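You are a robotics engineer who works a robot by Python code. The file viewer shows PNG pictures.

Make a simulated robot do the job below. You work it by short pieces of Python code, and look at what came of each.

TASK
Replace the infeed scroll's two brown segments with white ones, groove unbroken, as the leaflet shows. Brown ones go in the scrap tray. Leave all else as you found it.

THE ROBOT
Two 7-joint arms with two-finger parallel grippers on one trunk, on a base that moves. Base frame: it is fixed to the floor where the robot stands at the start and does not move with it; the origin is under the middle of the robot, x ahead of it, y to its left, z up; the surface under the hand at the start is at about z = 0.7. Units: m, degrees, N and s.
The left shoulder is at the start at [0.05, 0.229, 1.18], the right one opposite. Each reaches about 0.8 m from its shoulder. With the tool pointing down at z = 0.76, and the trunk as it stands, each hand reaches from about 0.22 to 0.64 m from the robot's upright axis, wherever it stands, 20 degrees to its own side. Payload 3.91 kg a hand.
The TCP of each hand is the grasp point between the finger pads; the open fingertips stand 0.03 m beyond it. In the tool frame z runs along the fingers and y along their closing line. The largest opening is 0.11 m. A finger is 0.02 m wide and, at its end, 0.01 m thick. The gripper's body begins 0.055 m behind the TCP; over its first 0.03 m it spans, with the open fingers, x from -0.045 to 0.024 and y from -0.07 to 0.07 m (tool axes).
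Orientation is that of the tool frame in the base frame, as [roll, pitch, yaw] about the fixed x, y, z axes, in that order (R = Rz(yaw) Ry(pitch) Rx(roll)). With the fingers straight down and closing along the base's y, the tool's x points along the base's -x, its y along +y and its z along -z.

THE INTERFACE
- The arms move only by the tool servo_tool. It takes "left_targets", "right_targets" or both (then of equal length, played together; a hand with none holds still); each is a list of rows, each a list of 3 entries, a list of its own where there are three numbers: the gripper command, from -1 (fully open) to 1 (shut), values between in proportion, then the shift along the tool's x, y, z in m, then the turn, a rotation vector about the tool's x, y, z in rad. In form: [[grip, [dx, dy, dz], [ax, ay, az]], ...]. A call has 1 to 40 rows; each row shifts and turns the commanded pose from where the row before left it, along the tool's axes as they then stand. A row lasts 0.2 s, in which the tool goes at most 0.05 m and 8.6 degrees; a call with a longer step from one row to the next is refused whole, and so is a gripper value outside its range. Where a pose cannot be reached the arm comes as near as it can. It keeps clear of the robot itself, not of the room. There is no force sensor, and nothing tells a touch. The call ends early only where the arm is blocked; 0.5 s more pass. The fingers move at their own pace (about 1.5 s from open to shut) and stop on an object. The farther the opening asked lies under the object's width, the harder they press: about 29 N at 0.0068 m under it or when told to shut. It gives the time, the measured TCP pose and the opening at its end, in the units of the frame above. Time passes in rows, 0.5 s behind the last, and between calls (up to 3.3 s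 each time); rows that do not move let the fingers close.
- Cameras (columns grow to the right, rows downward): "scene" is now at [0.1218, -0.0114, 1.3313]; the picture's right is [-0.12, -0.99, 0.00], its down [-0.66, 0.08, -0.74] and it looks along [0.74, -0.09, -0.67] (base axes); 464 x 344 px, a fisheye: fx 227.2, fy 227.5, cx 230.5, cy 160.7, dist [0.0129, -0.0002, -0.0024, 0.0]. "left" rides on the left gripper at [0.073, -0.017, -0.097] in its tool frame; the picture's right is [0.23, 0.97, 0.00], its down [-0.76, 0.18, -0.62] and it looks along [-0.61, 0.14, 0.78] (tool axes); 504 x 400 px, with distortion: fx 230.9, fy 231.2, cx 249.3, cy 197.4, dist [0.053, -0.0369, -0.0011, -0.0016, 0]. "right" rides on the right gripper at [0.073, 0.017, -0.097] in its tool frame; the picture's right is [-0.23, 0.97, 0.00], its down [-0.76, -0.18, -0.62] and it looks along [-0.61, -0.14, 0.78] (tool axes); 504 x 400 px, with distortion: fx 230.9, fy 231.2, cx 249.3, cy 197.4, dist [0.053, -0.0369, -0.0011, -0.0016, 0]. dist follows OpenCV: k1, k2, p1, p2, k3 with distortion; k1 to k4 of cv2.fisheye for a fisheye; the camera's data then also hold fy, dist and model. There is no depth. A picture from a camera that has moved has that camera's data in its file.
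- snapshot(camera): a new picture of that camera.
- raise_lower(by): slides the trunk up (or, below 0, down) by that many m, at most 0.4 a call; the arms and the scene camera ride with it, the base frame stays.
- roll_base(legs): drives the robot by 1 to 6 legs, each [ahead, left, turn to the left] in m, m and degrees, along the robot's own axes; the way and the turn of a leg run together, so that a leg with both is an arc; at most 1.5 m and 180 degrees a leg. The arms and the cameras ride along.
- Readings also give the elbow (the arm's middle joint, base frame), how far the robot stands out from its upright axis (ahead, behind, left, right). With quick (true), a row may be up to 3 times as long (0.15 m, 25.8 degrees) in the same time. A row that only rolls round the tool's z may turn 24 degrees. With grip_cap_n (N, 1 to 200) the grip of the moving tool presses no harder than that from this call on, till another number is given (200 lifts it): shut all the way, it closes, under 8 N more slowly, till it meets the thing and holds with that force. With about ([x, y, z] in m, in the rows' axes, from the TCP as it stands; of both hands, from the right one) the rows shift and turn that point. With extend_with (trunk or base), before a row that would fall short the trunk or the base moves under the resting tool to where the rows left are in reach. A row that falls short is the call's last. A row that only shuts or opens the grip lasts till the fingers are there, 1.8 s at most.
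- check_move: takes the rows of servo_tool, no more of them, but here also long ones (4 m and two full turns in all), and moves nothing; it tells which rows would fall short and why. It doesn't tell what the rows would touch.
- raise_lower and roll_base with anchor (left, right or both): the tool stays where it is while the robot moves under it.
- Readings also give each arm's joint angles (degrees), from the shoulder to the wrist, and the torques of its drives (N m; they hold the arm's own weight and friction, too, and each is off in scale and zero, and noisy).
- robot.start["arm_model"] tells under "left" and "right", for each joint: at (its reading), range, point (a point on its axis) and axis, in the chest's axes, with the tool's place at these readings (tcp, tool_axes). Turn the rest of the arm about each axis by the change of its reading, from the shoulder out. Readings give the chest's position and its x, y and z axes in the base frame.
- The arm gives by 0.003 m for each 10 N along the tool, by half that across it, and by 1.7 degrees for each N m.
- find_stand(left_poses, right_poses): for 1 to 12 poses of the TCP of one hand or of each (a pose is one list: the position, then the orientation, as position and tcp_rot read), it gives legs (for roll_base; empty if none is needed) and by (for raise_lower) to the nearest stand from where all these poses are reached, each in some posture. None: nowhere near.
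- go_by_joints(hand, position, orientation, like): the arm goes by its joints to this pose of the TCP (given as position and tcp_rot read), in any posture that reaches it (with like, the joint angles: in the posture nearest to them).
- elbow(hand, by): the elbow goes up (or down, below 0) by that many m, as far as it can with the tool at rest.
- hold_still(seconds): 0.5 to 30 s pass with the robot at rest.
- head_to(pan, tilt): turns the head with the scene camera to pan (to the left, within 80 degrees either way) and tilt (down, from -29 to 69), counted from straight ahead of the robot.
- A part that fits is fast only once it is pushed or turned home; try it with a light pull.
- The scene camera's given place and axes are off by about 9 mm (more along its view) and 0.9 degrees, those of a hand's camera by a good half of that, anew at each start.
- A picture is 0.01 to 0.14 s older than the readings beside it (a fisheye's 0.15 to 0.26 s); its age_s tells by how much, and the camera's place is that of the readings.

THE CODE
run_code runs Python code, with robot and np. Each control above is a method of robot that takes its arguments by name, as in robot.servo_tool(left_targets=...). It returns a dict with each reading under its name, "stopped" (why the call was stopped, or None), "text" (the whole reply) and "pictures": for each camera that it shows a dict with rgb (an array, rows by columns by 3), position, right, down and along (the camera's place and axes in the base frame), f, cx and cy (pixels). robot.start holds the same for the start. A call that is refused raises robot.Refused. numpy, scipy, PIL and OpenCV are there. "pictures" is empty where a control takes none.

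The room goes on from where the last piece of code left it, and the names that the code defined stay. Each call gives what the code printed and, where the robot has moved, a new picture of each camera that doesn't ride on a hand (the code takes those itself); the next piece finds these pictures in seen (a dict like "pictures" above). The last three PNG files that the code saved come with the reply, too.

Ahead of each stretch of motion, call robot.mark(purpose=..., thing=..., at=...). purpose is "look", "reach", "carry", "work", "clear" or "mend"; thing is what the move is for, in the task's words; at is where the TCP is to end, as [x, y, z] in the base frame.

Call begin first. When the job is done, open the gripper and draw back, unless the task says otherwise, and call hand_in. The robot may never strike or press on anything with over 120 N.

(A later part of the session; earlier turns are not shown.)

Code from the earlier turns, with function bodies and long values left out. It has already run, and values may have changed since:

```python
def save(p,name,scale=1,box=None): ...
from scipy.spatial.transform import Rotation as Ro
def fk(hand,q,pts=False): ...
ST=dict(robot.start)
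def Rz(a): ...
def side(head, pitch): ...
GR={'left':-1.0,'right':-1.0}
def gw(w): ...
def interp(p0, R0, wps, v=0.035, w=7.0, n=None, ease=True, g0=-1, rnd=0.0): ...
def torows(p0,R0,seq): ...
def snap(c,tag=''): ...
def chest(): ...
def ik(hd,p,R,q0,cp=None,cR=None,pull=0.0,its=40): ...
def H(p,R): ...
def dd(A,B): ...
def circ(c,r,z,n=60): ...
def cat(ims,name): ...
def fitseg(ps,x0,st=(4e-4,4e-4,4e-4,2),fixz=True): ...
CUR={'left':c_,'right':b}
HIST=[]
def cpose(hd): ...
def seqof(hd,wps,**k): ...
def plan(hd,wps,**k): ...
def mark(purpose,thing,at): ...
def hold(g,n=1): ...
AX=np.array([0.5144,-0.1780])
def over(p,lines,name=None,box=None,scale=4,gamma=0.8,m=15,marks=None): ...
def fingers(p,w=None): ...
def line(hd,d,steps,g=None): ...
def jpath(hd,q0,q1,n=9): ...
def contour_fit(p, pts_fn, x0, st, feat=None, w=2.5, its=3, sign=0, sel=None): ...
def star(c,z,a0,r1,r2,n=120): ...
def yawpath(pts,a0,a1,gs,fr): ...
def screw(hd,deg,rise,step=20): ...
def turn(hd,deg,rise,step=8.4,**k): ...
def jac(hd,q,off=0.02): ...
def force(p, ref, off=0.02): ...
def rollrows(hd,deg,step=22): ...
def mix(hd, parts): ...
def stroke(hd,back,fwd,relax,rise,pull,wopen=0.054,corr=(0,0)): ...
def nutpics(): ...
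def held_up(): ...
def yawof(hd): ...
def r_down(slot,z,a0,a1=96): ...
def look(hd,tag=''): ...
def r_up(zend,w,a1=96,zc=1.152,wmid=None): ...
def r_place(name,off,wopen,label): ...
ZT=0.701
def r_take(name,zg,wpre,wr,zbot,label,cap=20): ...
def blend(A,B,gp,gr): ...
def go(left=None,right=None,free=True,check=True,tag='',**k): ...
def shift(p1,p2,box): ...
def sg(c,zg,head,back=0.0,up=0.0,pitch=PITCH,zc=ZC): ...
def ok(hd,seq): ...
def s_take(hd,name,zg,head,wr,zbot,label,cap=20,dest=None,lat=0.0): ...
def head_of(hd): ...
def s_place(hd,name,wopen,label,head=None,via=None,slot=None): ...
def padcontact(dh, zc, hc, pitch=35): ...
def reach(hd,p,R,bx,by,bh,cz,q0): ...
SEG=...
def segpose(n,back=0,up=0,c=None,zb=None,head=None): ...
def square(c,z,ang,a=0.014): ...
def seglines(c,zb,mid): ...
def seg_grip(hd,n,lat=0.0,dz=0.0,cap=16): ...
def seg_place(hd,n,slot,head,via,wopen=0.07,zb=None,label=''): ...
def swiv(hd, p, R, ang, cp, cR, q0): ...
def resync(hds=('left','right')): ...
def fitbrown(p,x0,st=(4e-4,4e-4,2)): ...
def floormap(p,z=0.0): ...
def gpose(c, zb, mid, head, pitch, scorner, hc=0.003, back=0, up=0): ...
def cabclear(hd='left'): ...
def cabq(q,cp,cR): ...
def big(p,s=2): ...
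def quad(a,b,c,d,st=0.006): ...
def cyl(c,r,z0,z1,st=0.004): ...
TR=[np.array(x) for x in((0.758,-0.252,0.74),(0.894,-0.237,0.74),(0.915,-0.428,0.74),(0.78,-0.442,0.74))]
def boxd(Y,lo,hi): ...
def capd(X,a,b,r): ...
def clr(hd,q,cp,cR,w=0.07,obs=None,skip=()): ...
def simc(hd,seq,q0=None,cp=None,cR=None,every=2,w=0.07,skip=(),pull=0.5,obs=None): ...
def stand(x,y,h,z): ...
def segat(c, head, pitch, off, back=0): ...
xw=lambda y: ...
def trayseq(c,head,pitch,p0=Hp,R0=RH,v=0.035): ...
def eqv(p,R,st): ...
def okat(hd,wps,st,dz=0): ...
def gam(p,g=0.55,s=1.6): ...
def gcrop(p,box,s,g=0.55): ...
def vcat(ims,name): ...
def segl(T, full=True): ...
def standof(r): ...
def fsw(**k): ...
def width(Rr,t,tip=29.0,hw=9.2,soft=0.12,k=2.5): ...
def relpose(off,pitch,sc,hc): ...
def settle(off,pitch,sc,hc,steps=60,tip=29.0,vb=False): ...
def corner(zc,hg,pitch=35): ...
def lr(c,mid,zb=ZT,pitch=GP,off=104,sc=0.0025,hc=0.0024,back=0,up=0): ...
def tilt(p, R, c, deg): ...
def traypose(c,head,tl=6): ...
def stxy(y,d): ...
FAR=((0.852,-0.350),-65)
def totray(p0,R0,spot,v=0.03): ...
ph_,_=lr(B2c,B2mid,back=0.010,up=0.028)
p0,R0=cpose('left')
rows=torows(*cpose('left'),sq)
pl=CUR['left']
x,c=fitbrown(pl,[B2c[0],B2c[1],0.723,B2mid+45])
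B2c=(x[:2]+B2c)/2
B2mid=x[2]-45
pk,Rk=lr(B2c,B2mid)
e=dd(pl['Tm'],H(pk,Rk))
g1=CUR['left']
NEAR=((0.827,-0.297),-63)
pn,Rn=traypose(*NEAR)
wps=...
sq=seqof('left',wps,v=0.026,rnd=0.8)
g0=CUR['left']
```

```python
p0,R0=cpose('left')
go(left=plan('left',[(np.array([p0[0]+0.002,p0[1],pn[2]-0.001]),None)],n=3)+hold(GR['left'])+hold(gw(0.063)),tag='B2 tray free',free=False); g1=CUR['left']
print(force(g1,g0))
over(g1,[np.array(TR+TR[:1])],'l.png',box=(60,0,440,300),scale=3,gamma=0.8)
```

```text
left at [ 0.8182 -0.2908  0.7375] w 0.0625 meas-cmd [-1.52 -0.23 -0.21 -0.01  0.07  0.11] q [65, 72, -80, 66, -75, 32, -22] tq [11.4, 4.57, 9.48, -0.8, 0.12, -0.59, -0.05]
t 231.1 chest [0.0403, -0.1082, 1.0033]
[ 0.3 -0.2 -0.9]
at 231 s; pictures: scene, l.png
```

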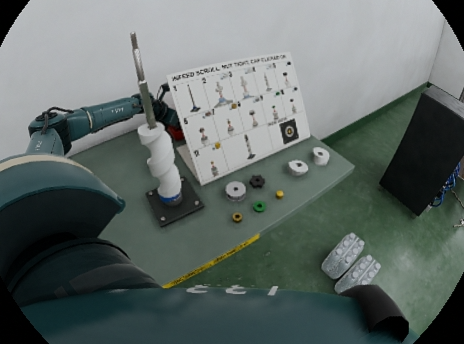

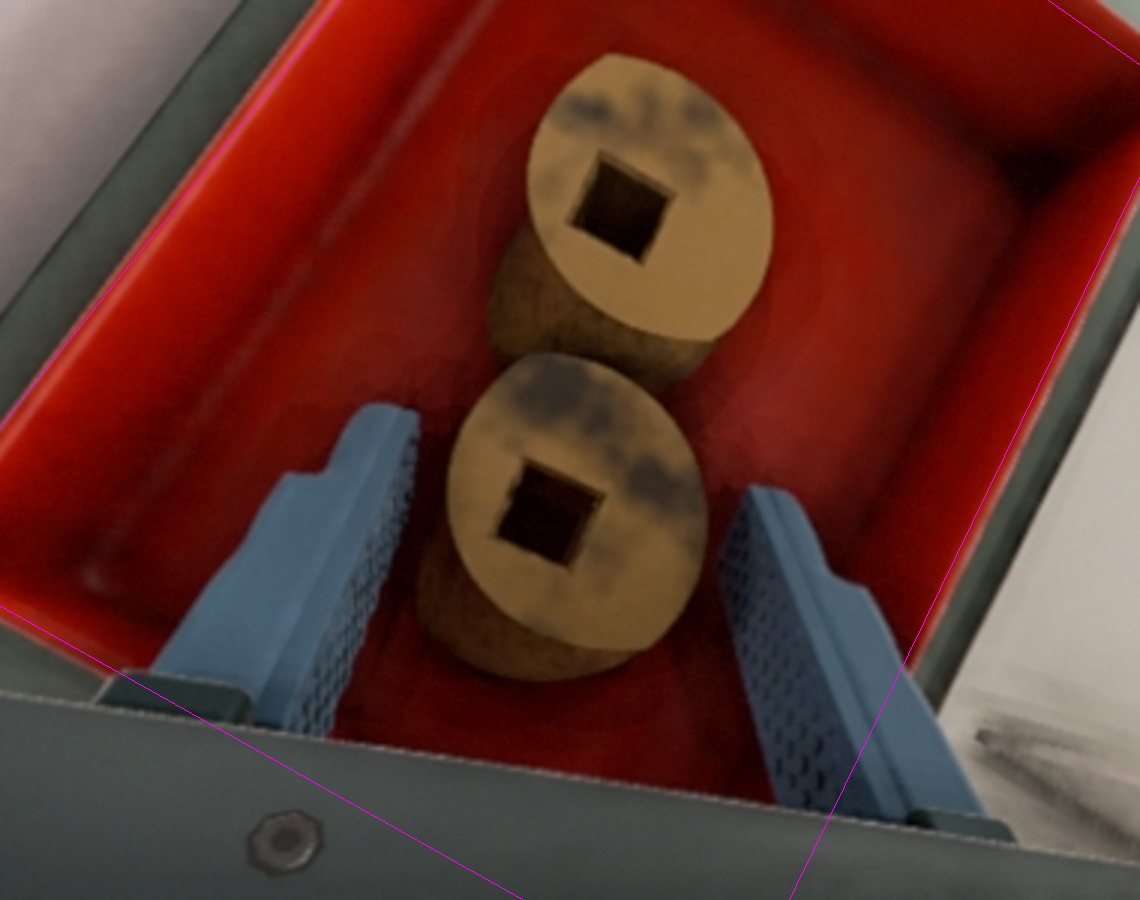

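```python
for i in(60,66,67):
    p=HIST[i]; print(i,p['cam'],p['tag'],p['q'].round(),p['chest'],p['Tm'][:3,3],cabq(p['q'],p['chest'],np.eye(3)) if p['cam']=='left' else '')
w1c=np.array([0.661,-0.1634]); w1mid=-66
cp,cR=chest()
for pitch,sc,off in((40,0.006,-83),(50,0.004,-83),(60,0.002,-83),(60,0.002,-88),(70,-0.002,-85),(75,-0.004,-85)):
    p,R,w=gpose(w1c,ZT,w1mid,w1mid+off,pitch,sc,0.002)
    print(pitch,off,settle(off,pitch,sc,0.002,steps=30))
    p0,R0=cpose('left')
    sq=interp(p0,R0,[(p0+[-0.002,0.004,0.045],R0),(np.array([0.77,-0.17,0.80]),side(-95,55)),(p+[0,0,0.04],R),(p,R)],v=0.035,rnd=0.7)
    simc('left',sq,every=0); print(ok('left',sq))
```

```text
60 left W2 hover [ 103.   14. -141.   77. -126.  -12.   58.] [-0.0004 -0.0002  1.2727] [0.6012 0.0018 1.0284] 0.337
66 left  [ 103.   15. -139.   78. -131.  -11.   61.] [0.0005 0.0002 1.0731] [0.6006 0.0014 0.831 ] 0.202
67 right  [  66.   90.  -76.  129.   42.  -40. -126.] [0.0005 0.0002 1.0731] [ 0.4684 -0.3446  0.9176] 
40 -83 w 48.5 g0 0.19 [d 1.1 dw 0.04 g 0.80] [d 3.2 dw -0.51 g 0.25] [d 4.7 dw -0.74 g 0.21] x [-2.2 -0.6  1.7 -3.2  1.9]
16 [ 0.673 -0.163  0.729] [58, 75, -79, 54, -40, 94, -121] err 0.0 el [0.56 0.06 0.96]
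worst {'scroll': (0.086, 'fing', 15), 'shaft': (0.126, 'fore', 0), 'leaflet': (0.028, 'fing', 16), 'tray': (0.006, 'fing', 0), 'cab': (0.301, 'upper', 6), 'wall': (0.06, 'body', 0), 'table': (0.029, 'body', 16)}
OK
50 -83 w 48.4 g0 0.17 [d 0.9 dw -0.13 g 0.61] [d 3.2 dw -0.45 g 0.39] [d 4.4 dw -0.65 g 0.19] x [-1.6 -0.4  2.  -2.2  2.7]
15 [ 0.671 -0.164  0.732] [60, 80, -79, 65, -49, 86, -114] err 0.0 el [0.55 0.08 0.97]
worst {'scroll': (0.086, 'fing', 14), 'shaft': (0.126, 'fore', 0), 'leaflet': (0.027, 'fing', 15), 'tray': (0.007, 'fing', 0), 'cab': (0.3, 'upper', 6), 'wall': (0.06, 'body', 0), 'table': (0.044, 'body', 15)}
OK
60 -83 w 48.3 g0 0.34 [d 1.0 dw -0.16 g 0.59] [d 3.1 dw -0.47 g 0.34] [d 4.3 dw -0.64 g 0.17] x [-1.3 -0.1  2.3 -1.2  3.1]
15 [ 0.668 -0.166  0.734] [62, 83, -78, 75, -59, 81, -106] err 0.0 el [0.55 0.09 0.98]
worst {'scroll': (0.086, 'fing', 14), 'shaft': (0.126, 'fore', 0), 'leaflet': (0.026, 'fing', 15), 'tray': (0.007, 'fing', 0), 'cab': (0.3, 'upper', 6), 'wall': (0.06, 'body', 0), 'table': (0.058, 'body', 15)}
OK
60 -88 w 48.9 g0 0.54 [d 1.3 dw -0.50 g 0.26] [d 3.7 dw -0.94 g 0.42] [d 4.9 dw -1.12 g 0.24] x [-2.1  0.   3.4 -1.2  2.6]
16 [ 0.668 -0.166  0.734] [63, 82, -78, 74, -60, 84, -110] err 0.0 el [0.55 0.08 0.98]
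worst {'scroll': (0.09, 'fing', 15), 'shaft': (0.124, 'cam', 14), 'leaflet': (0.026, 'fing', 16), 'tray': (0.007, 'fing', 0), 'cab': (0.3, 'upper', 6), 'wall': (0.06, 'body', 0), 'table': (0.058, 'body', 16)}
OK
70 -85 w 48.5 g0 0.55 [d 1.1 dw -0.38 g 0.29] [d 3.2 dw -0.72 g 0.28] [d 4.3 dw -0.86 g 0.12] x [-1.3  0.1  3.1 -0.1  2.6]
16 [ 0.667 -0.167  0.734] [64, 85, -78, 83, -70, 79, -99] err 0.0 el [0.55 0.1  0.99]
worst {'scroll': (0.076, 'cam', 15), 'shaft': (0.109, 'cam', 14), 'leaflet': (0.026, 'fing', 16), 'tray': (0.007, 'fing', 0), 'cab': (0.3, 'upper', 6), 'wall': (0.06, 'body', 0), 'table': (0.062, 'body', 0)}
OK
75 -85 w 48.5 g0 0.55 [d 1.1 dw -0.39 g 0.30] [d 3.2 dw -0.73 g 0.30] [d 4.3 dw -0.87 g 0.12] x [-1.  -0.1  3.3 -0.1  2.6]
16 [ 0.666 -0.167  0.734] [64, 85, -78, 87, -76, 78, -95] err 0.0 el [0.54 0.1  0.99]
worst {'scroll': (0.068, 'cam', 15), 'shaft': (0.101, 'cam', 14), 'leaflet': (0.023, 'cam', 13), 'tray': (0.007, 'fing', 0), 'cab': (0.3, 'upper', 6), 'wall': (0.06, 'body', 0), 'table': (0.062, 'body', 0)}
OK
at 231 s; pictures: scene
```

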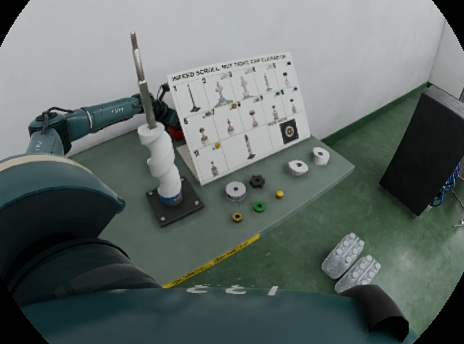

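```python
res=[]
for pitch in(90,84):
  for off in(90,97,104,110):
    for sc in(-0.012,-0.0094,-0.0065,-0.004):
        for hc in(0.0015,0.005):
            R0_,t0_,w=relpose(off,pitch,sc,hc); x=np.zeros(5)
            f=lambda x:width(Ro.from_rotvec(x[:3]/20).as_matrix()@R0_,t0_+[x[3],0,x[4]])
            w0=f(x); best=0
            for i in range(14):
                g=np.array([(f(x+0.25*e)-f(x-0.25*e))/0.5 for e in np.eye(5)]); x-=g*0.7
                d=np.linalg.norm(x)
                if d>0.8: best=max(best,(w0-f(x))/d)
            res.append((round(best,2),pitch,off,sc,hc,round(w*1000,1)))
for r_ in sorted(res)[:14]: print(r_)
```

```text
(0, 90, 110, -0.012, 0.005, np.float64(47.2))
(0, 90, 110, -0.0065, 0.005, np.float64(47.2))
(np.float64(0.12), 84, 104, -0.004, 0.005, np.float64(47.9))
(np.float64(0.14), 84, 104, -0.012, 0.005, np.float64(47.9))
(np.float64(0.15), 84, 97, -0.004, 0.0015, np.float64(48.7))
(np.float64(0.15), 84, 104, -0.0065, 0.005, np.float64(47.9))
(np.float64(0.16), 84, 104, -0.0094, 0.005, np.float64(47.9))
(np.float64(0.21), 84, 97, -0.0065, 0.0015, np.float64(48.9))
(np.float64(0.23), 90, 104, -0.012, 0.005, np.float64(47.6))
(np.float64(0.25), 90, 104, -0.0065, 0.005, np.float64(47.6))
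(np.float64(0.26), 84, 97, -0.0094, 0.0015, np.float64(49.0))
(np.float64(0.29), 84, 97, -0.012, 0.0015, np.float64(49.0))
(np.float64(0.29), 90, 104, -0.0094, 0.005, np.float64(47.9))
(np.float64(0.32), 90, 97, -0.0065, 0.005, np.float64(48.3))
at 231 s; pictures: none, as the robot has not moved
```

```python
OT=96; PT=86
def td(c,mid,up=0): return gpose(c,ZT,mid,mid+OT,PT,-0.0065,0.003,0,up)[:2]
print(gpose(w1c,ZT,w1mid,w1mid+OT,PT,-0.0065,0.003))
pk,Rk=td(w1c,w1mid); p0,R0=cpose('left'); R1c=np.array([0.64,0.0]); R1mid=-160
wps=[(p0+[-0.002,0.004,0.045],R0),(np.array([0.785,-0.19,0.80]),side(-45,56),gw(0.07)),(np.array([0.71,-0.115,0.785]),side(5,76)),(np.array([0.672,-0.14,0.77]),Rk),(pk+[0,0.004,0.03],Rk)]
sq=seqof('left',wps,v=0.036,w=8,rnd=0.8); q=simc('left',sq,every=2,w=0.07); print(ok('left',sq))
pr_,Rr_=td(R1c,R1mid)
s2=interp(pk+[0,0.004,0.03],Rk,[(pk,Rk),(pk+[0,0,0.006],Rk),(np.array([0.655,-0.10,pk[2]+0.006]),side(10,PT)),(pr_+[0,0,0.006],Rr_),(pr_,Rr_)],v=0.02,w=8); q=simc('left',s2,q,every=3,w=0.07); print(ok('left',sq+s2[::2]))
```

```text
(array([ 0.6646, -0.168 ,  0.7346]), array([[ 0.8639,  0.5   ,  0.0604],
       [ 0.4988, -0.866 ,  0.0349],
       [ 0.0698,  0.    , -0.9976]]), np.float64(0.04838084949313982))
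0 [ 0.817 -0.289  0.755] [67, 74, -80, 68, -77, 33, -21] err 0.0 el [0.56 0.04 0.96]
2 [ 0.803 -0.245  0.79 ] [70, 83, -80, 80, -90, 41, 0] err 0.0 el [0.55 0.09 0.99]
4 [ 0.781 -0.188  0.799] [71, 91, -79, 91, -100, 50, 20] err 0.0 el [0.53 0.12 1.  ]
6 [ 0.759 -0.164  0.795] [71, 93, -79, 97, -105, 59, 40] err 0.0 el [0.53 0.13 1.01]
8 [ 0.737 -0.142  0.79 ] [70, 94, -78, 100, -106, 68, 56] err 0.0 el [0.52 0.14 1.01]
10 [ 0.714 -0.121  0.786] [70, 95, -78, 102, -104, 76, 70] err 0.0 el [0.52 0.14 1.01]
12 [ 0.692 -0.127  0.778] [70, 93, -77, 102, -100, 81, 85] err 0.0 el [0.53 0.13 1.01]
14 [ 0.67  -0.149  0.768] [69, 89, -77, 101, -96, 83, 100] err 0.0 el [0.54 0.12 1.  ]
15 [ 0.665 -0.164  0.765] [69, 87, -77, 101, -96, 83, 102] err 0.0 el [0.54 0.11 0.99]
worst {'scroll': (0.056, 'body', 15), 'shaft': (0.073, 'fore', 15), 'leaflet': (0.029, 'hand', 15), 'tray': (0.007, 'fing', 0), 'cab': (0.27, 'upper', 10), 'wall': (0.06, 'body', 0), 'table': (0.063, 'body', 0)}
OK
0 [ 0.665 -0.165  0.755] [68, 86, -78, 100, -97, 82, 102] err 0.0 el [0.54 0.1  0.99]
3 [ 0.66  -0.136  0.741] [66, 92, -80, 104, -97, 76, 92] err 0.0 el [0.53 0.13 1.  ]
6 [ 0.652 -0.088  0.741] [64, 101, -82, 108, -95, 70, 68] err 0.0 el [0.5  0.16 1.02]
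9 [ 0.646 -0.057  0.741] [63, 107, -84, 110, -92, 66, 40] err 0.0 el [0.48 0.19 1.04]
12 [ 0.64  -0.026  0.741] [62, 113, -86, 111, -89, 62, 10] err 0.0 el [0.46 0.2  1.05]
15 [ 0.635 -0.003  0.735] [62, 116, -89, 111, -86, 59, -12] err 0.0 el [0.45 0.21 1.06]
worst {'scroll': (0.05, 'fore', 1), 'shaft': (0.072, 'fore', 1), 'leaflet': (0.024, 'fore', 1), 'tray': (0.074, 'fing', 1), 'cab': (0.199, 'upper', 14), 'wall': (0.165, 'cam', 6), 'table': (0.085, 'body', 15)}
OK
at 231 s; pictures: scene
```

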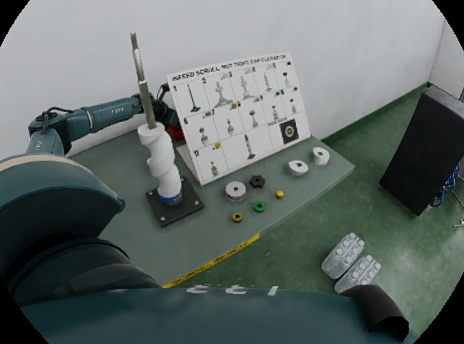

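```python
mark('reach','white spare segment beside the scroll',pk)
go(left=torows(*cpose('left'),sq),tag='w1 hover'); pl=CUR['left']; print(ST['left_elbow'],clr('left',ST['left_joint angles'],*chest(),w=0.07))
x,c=fitseg([pl],[w1c[0],w1c[1],0.723,w1mid+45]); print(x,c)
w1c=x[:2].copy(); w1mid=x[3]-45
over(pl,segl(H(np.r_[w1c,ZT],Rz(w1mid)))+fingers(pl),'l.png',box=(150,80,360,250),scale=5,gamma=1); save(snap('scene'),'s.png',5,box=(90,60,220,210))
```

```text
left at [ 0.6654 -0.1637  0.7626] w 0.0697 meas-cmd [ 0.87  0.42 -2.12 -0.17  0.01  0.15] q [73, 87, -80, 100, -96, 83, 102] tq [7.0, 3.3, 9.86, -0.61, -0.04, 0.03, -0.08]
t 234.7 chest [0.0407, -0.1072, 1.0002]
[0.5395, 0.1057, 0.9921] {'scroll': (0.056, 'fore'), 'shaft': (0.074, 'fore'), 'leaflet': (0.028, 'hand'), 'tray': (0.075, 'fing'), 'cab': (0.307, 'upper'), 'wall': (0.174, 'cam'), 'table': (0.113, 'body')}
[  0.6612  -0.1625   0.723  -25.768 ] 114.174324
at 235 s; pictures: scene, l.png, s.png
```

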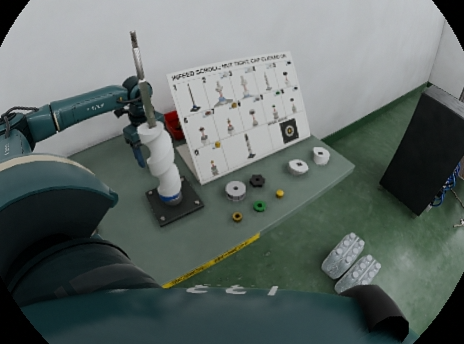

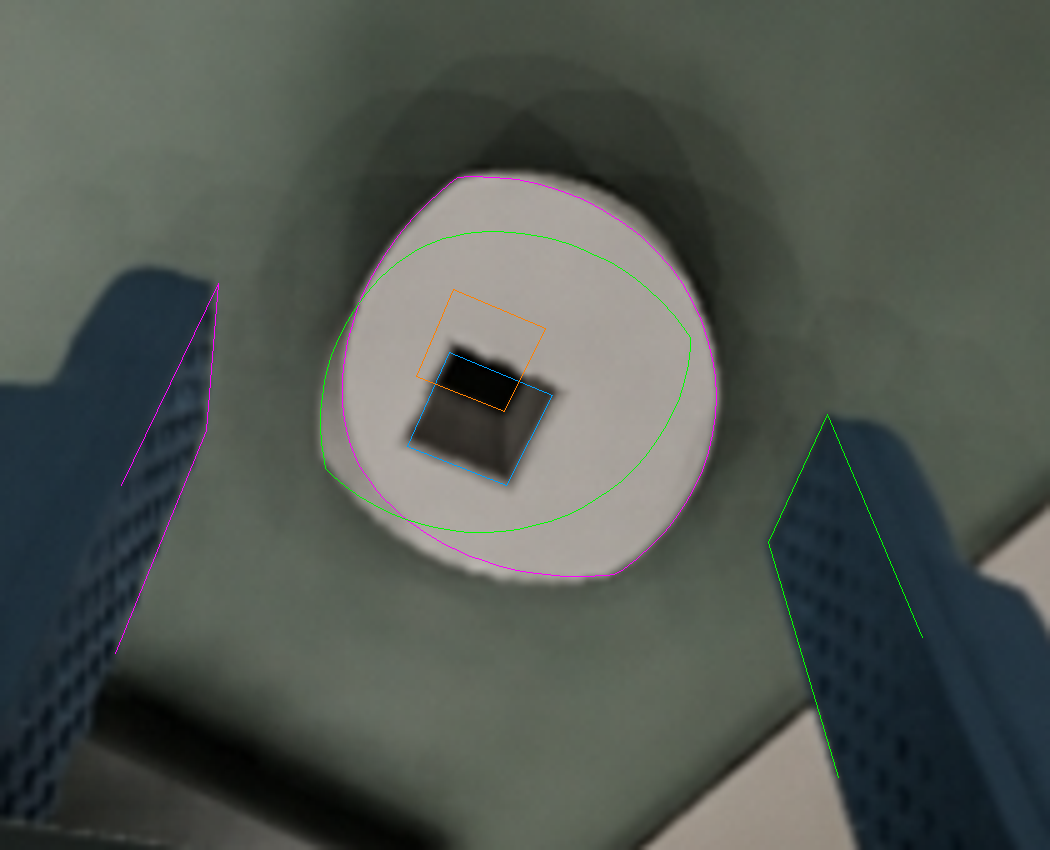

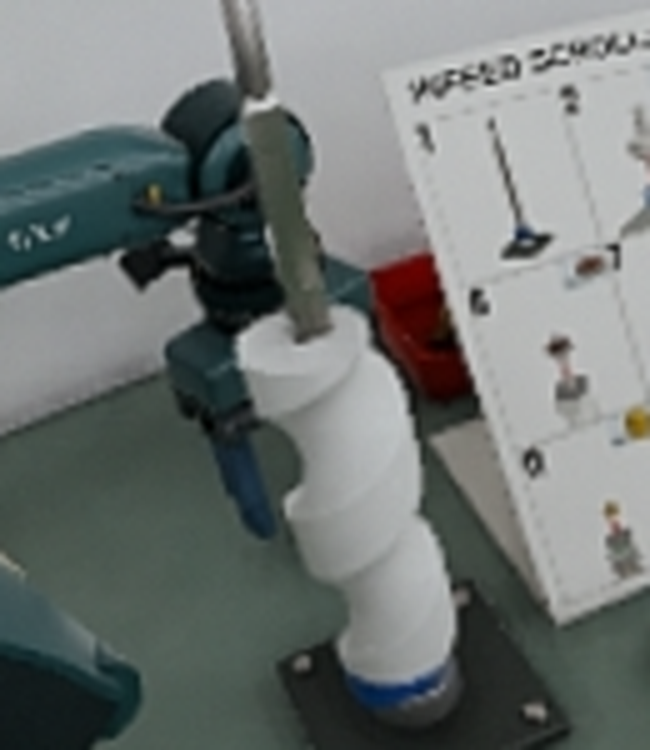

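```python
pk,Rk=td(w1c,w1mid); mark('reach','white spare segment beside the scroll',pk)
go(left=plan('left',[(pk+[0,0,0.014],Rk,gw(0.066)),(pk,Rk,gw(0.066))],v=0.015),tag='w1 pre'); pl=CUR['left']
x,c=fitseg([pl],[w1c[0],w1c[1],0.723,w1mid+45]); print(x,c)
w1c=(x[:2]+w1c)/2; w1mid=(x[3]-45+w1mid)/2; pk,Rk=td(w1c,w1mid); e=dd(pl['Tm'],H(pk,Rk)); print('to go',e)
assert np.abs(e[:3]).max()<4
go(left=(plan('left',[(pk,Rk)],n=1) if np.abs(e[:3]).max()>1.2 else [])+hold(1.0),tag='w1 grip',grip_cap_n=11,free=False); g0=CUR['left']
assert 0.046<g0['w']<0.051
pr_,Rr_=td(R1c,R1mid); mark('carry','white spare segment to a free spot, turned for its slot',pr_)
go(left=line('left',(0,0,1),[0.003,0.003]),tag='w1 lift'); g1=CUR['left']
cat([over(p,[],None,box=(150,80,360,250),scale=4,gamma=1) for p in(g0,g1)],'l.png')
```

```text
left at [ 0.664  -0.1667  0.7352] w 0.0661 meas-cmd [-0.64  1.33  1.06 -0.07  0.1   0.09] q [70, 86, -82, 100, -98, 79, 98] tq [6.98, 3.83, 9.51, -0.55, -0.08, -0.04, -0.03]
t 235.7 chest [0.0408, -0.1072, 1.0002]
[  0.6608  -0.1619   0.723  -26.9839] 521.51624
to go [ 0.42 -1.06 -1.06  0.07 -0.1  -0.69]
left at [ 0.664  -0.1667  0.7352] w 0.0484 meas-cmd [-0.23  0.58  0.81 -0.11  0.07  0.04] q [70, 86, -82, 100, -98, 79, 98] tq [7.31, 3.84, 9.55, -0.39, -0.03, 0.03, -0.02]
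t 237.8 chest [0.0407, -0.1072, 1.0002]
left at [ 0.6634 -0.1664  0.742 ] w 0.0484 meas-cmd [-1.29  0.51  1.9  -0.12  0.08  0.04] q [70, 86, -81, 100, -97, 80, 98] tq [6.99, 3.71, 9.49, -0.35, -0.14, -0.09, -0.01]
t 238.7 chest [0.0407, -0.1072, 1.0002]
at 239 s; pictures: scene, l.png
```

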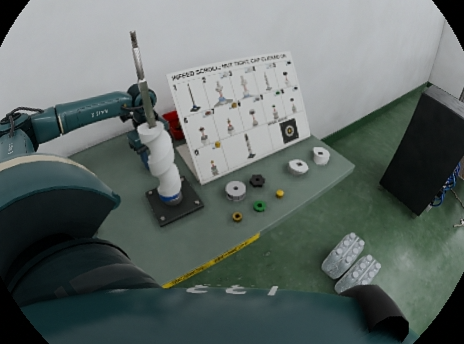

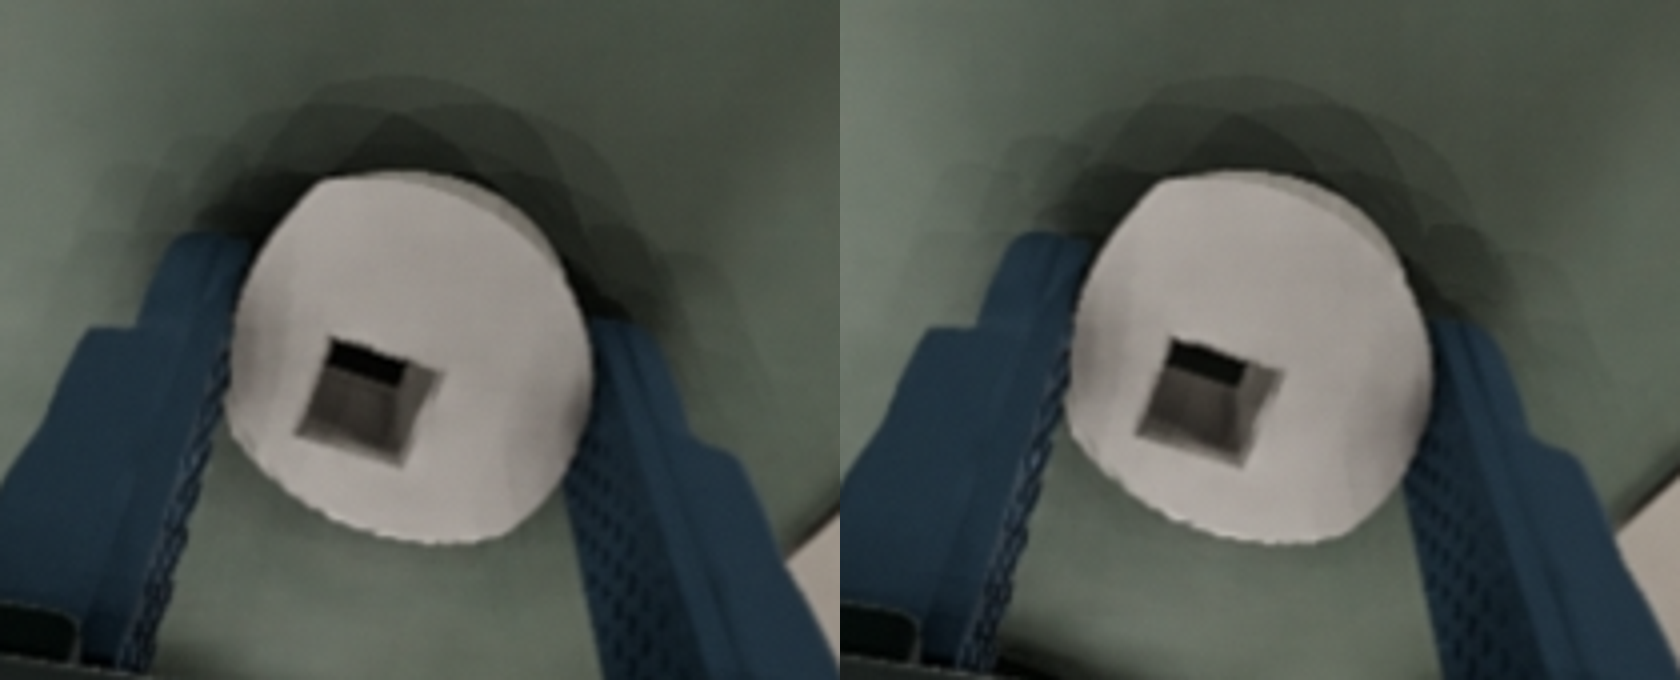

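```python
p0,R0=cpose('left'); zt=(g0['Tm'][2,3]+0.7352)/2
wps=[(np.array([0.655,-0.10,p0[2]+0.002]),side(5,PT)),(np.r_[pr_[:2],zt+0.006],Rr_)]
sq=seqof('left',wps,v=0.022,w=8,rnd=0.8); simc('left',sq,every=0,w=0.05)
go(left=torows(*cpose('left'),sq),tag='w1 low'); g2=CUR['left']; assert g2['w']>0.046
p0,R0=cpose('left'); dz=zt-(p0[2]+g2['Tm'][2,3])/2
go(left=plan('left',[(p0+[0,0,dz],None)],n=2)+hold(GR['left'])+hold(gw(0.07)),tag='w1 free',free=False); g3=CUR['left']
x,c=fitseg([g3],[R1c[0],R1c[1],0.723,R1mid+45]); print(x,c); w1c=x[:2].copy(); w1mid=x[3]-45
cat([over(g2,[],None,box=(150,80,360,250),scale=4,gamma=1),over(g3,segl(H(np.r_[w1c,ZT],Rz(w1mid))),None,box=(150,80,360,250),scale=4,gamma=1)],'l.png')
```

```text
12 [ 0.635 -0.003  0.742] [65, 116, -89, 112, -87, 62, -12] err 0.0 el [0.45 0.22 1.05]
worst {'scroll': (0.052, 'fore', 0), 'shaft': (0.074, 'fore', 0), 'leaflet': (0.034, 'body', 0), 'tray': (0.087, 'body', 0), 'cab': (0.192, 'upper', 12), 'wall': (0.164, 'cam', 3), 'table': (0.092, 'body', 11)}
left at [ 0.635  -0.0023  0.7422] w 0.0484 meas-cmd [-0.14  0.99  0.69 -0.06 -0.01  0.11] q [73, 116, -94, 111, -89, 66, -11] tq [0.56, 3.85, 9.84, -0.81, 0.11, 0.0, -0.06]
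t 241.8 chest [0.0406, -0.107, 1.0023]
left at [ 0.635  -0.0023  0.7356] w 0.0703 meas-cmd [ 0.7   0.62  1.06 -0.08  0.03 -0.06] q [73, 116, -95, 111, -89, 64, -12] tq [0.52, 3.74, 8.97, -0.79, 0.04, -0.07, -0.02]
t 243.1 chest [0.0405, -0.107, 1.0023]
[   0.641     0.0013    0.723  -115.0598] 602.8188
at 243 s; pictures: scene, l.png
```

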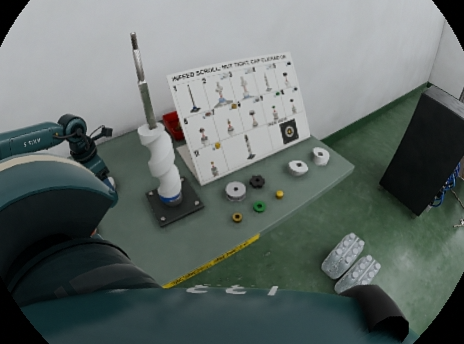

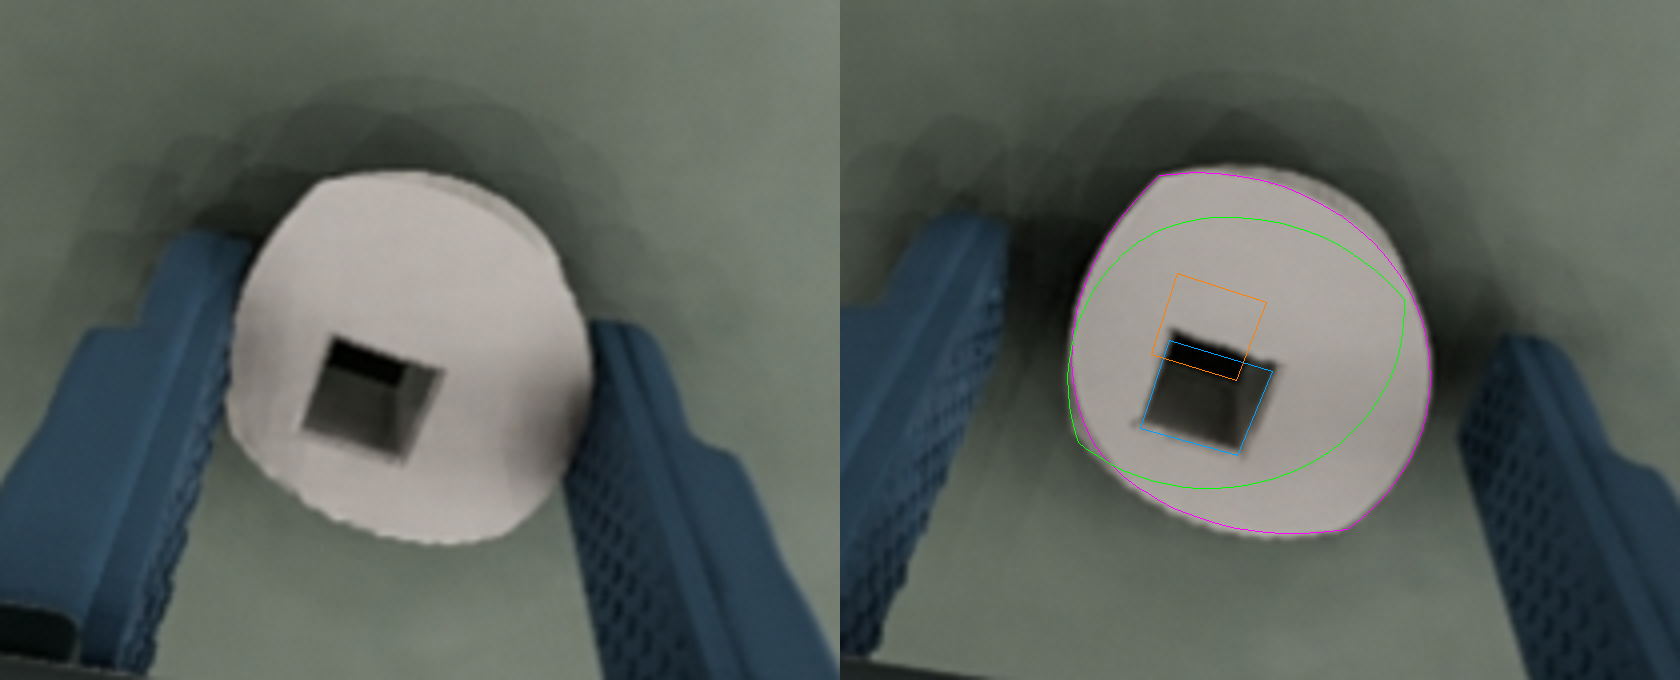

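```python
w2c=np.array([0.7196,0.1695]); w2mid=49
def grip(kind,c,mid,zb=ZT,back=0,up=0):
    if kind=='R': return gpose(c,zb,mid,mid+104,35,0.0028,0.0025,back,up)[:2]
    return gpose(c,zb,mid,mid-86,35,0.006,0.0028,back,up)[:2]
STC=(0.025,-0.04,0); CZ=1.11
ph_,Rk=grip('R',w1c,w1mid,back=0.01,up=0.04)
p0,R0=cpose('left'); sq0=seqof('left',[(p0+[0,0,0.03],R0),(ph_+[0,0,0.004],Rk),(ph_,Rk)],v=0.03,w=8,rnd=0.6); q=simc('left',sq0,every=3); print(ok('left',sq0))
x0,y0,h0=ST['robot x, y, heading']; qr=np.array(ST['right_joint angles'])
for f in np.linspace(0,1,7):
    c_,R_=stand(x0+(STC[0]-x0)*f,y0+(STC[1]-y0)*f,h0+(STC[2]-h0)*f,CZ); q,e=ik('left',ph_,Rk,q,c_,R_,0.5); cl=clr('left',q,c_,R_); cr=clr('right',qr,c_,R_)
    print(round(f,2),np.round(q),round(e,1),np.round(c_+R_@fk('left',q,True)[2][3],2),sorted((v[0],kk,v[1]) for kk,v in cl.items())[:2],sorted((v[0],kk,v[1]) for kk,v in cr.items())[:1])
def ins(hd,kind,c,mid,n,q,via):
    s_=SEG[n]; pk,Rk=grip(kind,c,mid); pt,Rt=grip(kind,AX,s_['mid'],1.118); pe,_=grip(kind,AX,s_['mid'],s_['zb'])
    u=np.r_[Rt[:2,2]/np.linalg.norm(Rt[:2,2]),0]
    q,_=ik(hd,pk+[0,0,0.04],Rk,q,c_,R_,0.5)
    sq=interp(pk+[0,0,0.04],Rk,[(pk,Rk),(pk+[0,0,0.06],Rk),(pt-u*0.09-[0,0,0.06],Rt),(pt-u*0.04+[0,0,0.005],Rt),(pt,Rt),(pe,Rt),(pe-u*0.08,Rt)],v=0.035)
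    print('==',n); return simc(hd,sq,q,c_,R_,every=4,skip=('scroll','shaft'))
q=ins('left','R',w1c,w1mid,'B2',q,None)
qr=ins('right','R',(0.475,-0.63),-117,'W2',qr,None)
q=ins('left','L',w2c,w2mid,'B1',q,None)
qr=ins('right','L',(0.465,-0.535),83,'W1',qr,None)
```

```text
0 [ 0.635 -0.002  0.75 ] [73, 117, -92, 112, -88, 67, -12] err 0.0 el [0.44 0.22 1.04]
3 [0.63  0.006 0.768] [79, 130, -98, 118, -85, 51, -19] err 0.0 el [0.38 0.26 1.03]
6 [0.624 0.015 0.771] [91, 143, -109, 119, -73, 34, -39] err 0.0 el [0.31 0.28 0.99]
8 [0.621 0.02  0.768] [91, 146, -115, 118, -51, 25, -63] err 0.0 el [0.29 0.28 0.99]
worst {'scroll': (0.113, 'body', 0), 'shaft': (0.158, 'body', 1), 'leaflet': (0.176, 'cam', 0), 'tray': (0.217, 'cam', 0), 'cab': (0.104, 'upper', 7), 'wall': (0.196, 'body', 0), 'table': (0.062, 'body', 8)}
OK
0.0 [ 108.  145. -134.  106.  -52.   24.  -78.] 0.0 [0.3  0.26 1.02] [(0.062, 'table', 'body'), (0.123, 'cab', 'upper')] [(0.195, 'table', 'body')]
0.17 [ 111.  126. -143.  107.  -51.   13.  -72.] 0.0 [0.33 0.3  1.03] [(0.062, 'table', 'body'), (0.09, 'cab', 'upper')] [(0.195, 'table', 'body')]
0.33 [ 100.   96. -146.  105.   64.    9. -171.] 2.7 [0.4  0.31 1.09] [(0.063, 'table', 'body'), (0.112, 'cab', 'upper')] [(0.195, 'table', 'body')]
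0.5 [  49.   79.  -89.  101.   64.    1. -171.] 0.2 [0.38 0.34 1.06] [(0.062, 'table', 'body'), (0.076, 'cab', 'upper')] [(0.195, 'table', 'body')]
0.67 [  72.   63. -111.   94.   60.    0. -163.] 0.0 [0.38 0.34 1.05] [(0.062, 'table', 'body'), (0.071, 'cab', 'upper')] [(0.195, 'table', 'body')]
0.83 [  82.   43. -123.   84.   57.    4. -152.] 0.0 [0.38 0.32 1.07] [(0.062, 'table', 'body'), (0.089, 'cab', 'upper')] [(0.195, 'table', 'body')]
1.0 [  86.   23. -133.   72.   54.   11. -138.] 0.0 [0.37 0.3  1.08] [(0.062, 'table', 'body'), (0.118, 'cab', 'upper')] [(0.15, 'leaflet', 'fing')]
== B2
0 [0.627 0.011 0.751] [83, 21, -131, 67, 48, 12, -133] err 0.0 el [0.37 0.28 1.06]
4 [ 0.601 -0.004  0.837] [96, 26, -131, 85, 42, 4, -124] err 0.0 el [0.36 0.31 1.13]
8 [ 0.538 -0.041  0.957] [119, 25, -136, 104, 45, 2, -114] err 0.0 el [0.33 0.31 1.23]
12 [ 0.475 -0.078  1.076] [145, 17, -141, 112, 46, 11, -96] err 0.0 el [0.26 0.27 1.35]
16 [ 0.503 -0.165  1.138] [148, 0, -139, 93, 37, 21, -71] err 0.0 el [0.25 0.18 1.36]
20 [ 0.503 -0.165  0.998] [124, 7, -131, 99, 26, 0, -82] err 0.0 el [0.34 0.21 1.27]
24 [ 0.474 -0.09   0.956] [117, 22, -130, 113, 19, -6, -89] err 0.0 el [0.34 0.29 1.23]
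worst {'leaflet': (0.125, 'fing', 21), 'tray': (0.262, 'fing', 0), 'cab': (0.12, 'upper', 1), 'wall': (0.216, 'fing', 0), 'table': (0.035, 'body', 1)}
== W2
0 [ 0.458 -0.632  0.751] [31, 86, -77, 86, -46, -15, -37] err 0.0 el [ 0.1  -0.58  1.08]
4 [ 0.453 -0.586  0.822] [28, 97, -69, 103, -20, -16, -62] err 0.0 el [ 0.07 -0.58  1.13]
8 [ 0.442 -0.473  0.903] [17, 108, -51, 127, 1, -22, -80] err 0.0 el [ 0.06 -0.57  1.19]
12 [ 0.431 -0.36   0.985] [6, 119, -24, 142, 21, -28, -86] err 0.0 el [ 0.08 -0.54  1.25]
13 [ 0.428 -0.332  1.006] [2, 124, -15, 143, 25, -25, -84] err 8.4 el [ 0.09 -0.53  1.28]
14 [ 0.425 -0.304  1.026] [-1, 131, -8, 143, 29, -22, -79] err 15.7 el [ 0.1  -0.5   1.31]
15 [ 0.423 -0.276  1.046] [-1, 139, -1, 143, 33, -19, -75] err 19.2 el [ 0.1  -0.47  1.34]
16 [ 0.42  -0.248  1.067] [-1, 145, 4, 143, 39, -16, -73] err 18.7 el [ 0.1  -0.44  1.37]
17 [ 0.419 -0.221  1.088] [0, 146, 12, 143, 54, -17, -84] err 12.7 el [ 0.09 -0.44  1.37]
20 [ 0.488 -0.195  1.147] [-11, 142, 30, 128, 84, -27, -113] err 0.0 el [ 0.14 -0.45  1.35]
24 [ 0.501 -0.19   1.02 ] [-43, 132, 42, 132, 40, -41, -89] err 0.0 el [ 0.24 -0.49  1.26]
27 [ 0.443 -0.212  0.978] [-44, 125, 33, 143, 25, -45, -82] err 7.4 el [ 0.22 -0.52  1.23]
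28 [ 0.427 -0.218  0.978] [-37, 129, 24, 143, 22, -40, -76] err 22.4 el [ 0.21 -0.51  1.26]
worst {'leaflet': (0.071, 'fing', 1), 'tray': (0.312, 'fing', 25), 'cab': (0.597, 'body', 25), 'wall': (0.379, 'fing', 22), 'table': (0.034, 'body', 1)}
== B1
0 [0.712 0.182 0.752] [76, 28, -122, 46, 17, 18, -100] err 0.0 el [0.35 0.32 1.03]
4 [0.686 0.15  0.825] [90, 35, -128, 67, 10, 12, -91] err 0.0 el [0.34 0.35 1.1 ]
8 [0.621 0.071 0.917] [109, 35, -136, 89, 4, 11, -82] err 0.0 el [0.33 0.35 1.18]
12 [ 0.556 -0.008  1.008] [124, 30, -136, 99, -1, 16, -70] err 0.0 el [0.31 0.33 1.25]
16 [ 0.503 -0.088  1.102] [133, 23, -127, 98, -4, 26, -59] err 0.0 el [0.3  0.29 1.3 ]
20 [ 0.517 -0.164  1.109] [128, 11, -122, 87, -8, 26, -50] err 0.0 el [0.32 0.23 1.29]
24 [ 0.512 -0.136  1.   ] [116, 16, -124, 95, -16, 15, -55] err 0.0 el [0.35 0.26 1.23]
26 [ 0.502 -0.085  1.   ] [117, 25, -125, 102, -20, 16, -56] err 0.0 el [0.34 0.31 1.23]
worst {'leaflet': (0.128, 'fing', 23), 'tray': (0.315, 'fing', 23), 'cab': (0.072, 'upper', 2), 'wall': (0.115, 'fing', 0), 'table': (0.034, 'body', 1)}
== W1
0 [ 0.452 -0.529  0.752] [-29, 75, -8, 101, -10, -15, -93] err 0.0 el [ 0.05 -0.57  1.03]
4 [ 0.448 -0.49   0.823] [-57, 77, 26, 117, 10, -23, -110] err 0.0 el [ 0.04 -0.57  1.06]
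8 [ 0.436 -0.389  0.912] [-47, 76, 30, 138, 27, -45, -123] err 0.0 el [ 0.04 -0.57  1.05]
10 [ 0.43  -0.339  0.956] [-34, 86, 23, 143, 32, -53, -116] err 10.3 el [ 0.08 -0.58  1.09]
11 [ 0.427 -0.314  0.978] [-28, 99, 19, 143, 36, -51, -106] err 22.8 el [ 0.12 -0.57  1.15]
12 [ 0.424 -0.289  1.001] [-25, 112, 20, 143, 41, -48, -96] err 31.1 el [ 0.14 -0.55  1.21]
13 [ 0.421 -0.263  1.023] [-22, 124, 23, 143, 47, -46, -89] err 34.7 el [ 0.16 -0.52  1.27]
14 [ 0.418 -0.238  1.045] [-19, 133, 27, 143, 54, -44, -84] err 33.6 el [ 0.16 -0.49  1.31]
15 [ 0.415 -0.213  1.067] [-16, 139, 32, 143, 61, -44, -82] err 28.0 el [ 0.16 -0.47  1.34]
16 [ 0.415 -0.191  1.09 ] [-15, 141, 38, 143, 67, -46, -82] err 16.2 el [ 0.15 -0.45  1.35]
20 [ 0.5   -0.175  1.128] [-29, 140, 50, 127, 70, -50, -95] err 0.0 el [ 0.21 -0.46  1.32]
24 [ 0.471 -0.181  1.022] [-47, 136, 49, 139, 42, -59, -78] err 0.0 el [ 0.25 -0.47  1.26]
25 [ 0.438 -0.187  1.022] [-42, 136, 46, 143, 44, -59, -75] err 12.6 el [ 0.24 -0.47  1.27]
26 [ 0.422 -0.19   1.022] [-36, 139, 42, 143, 46, -55, -73] err 27.8 el [ 0.23 -0.46  1.3 ]
worst {'leaflet': (0.073, 'fing', 1), 'tray': (0.297, 'fing', 0), 'cab': (0.577, 'body', 23), 'wall': (0.387, 'fing', 20), 'table': (0.033, 'body', 1)}
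at 243 s; pictures: scene
```

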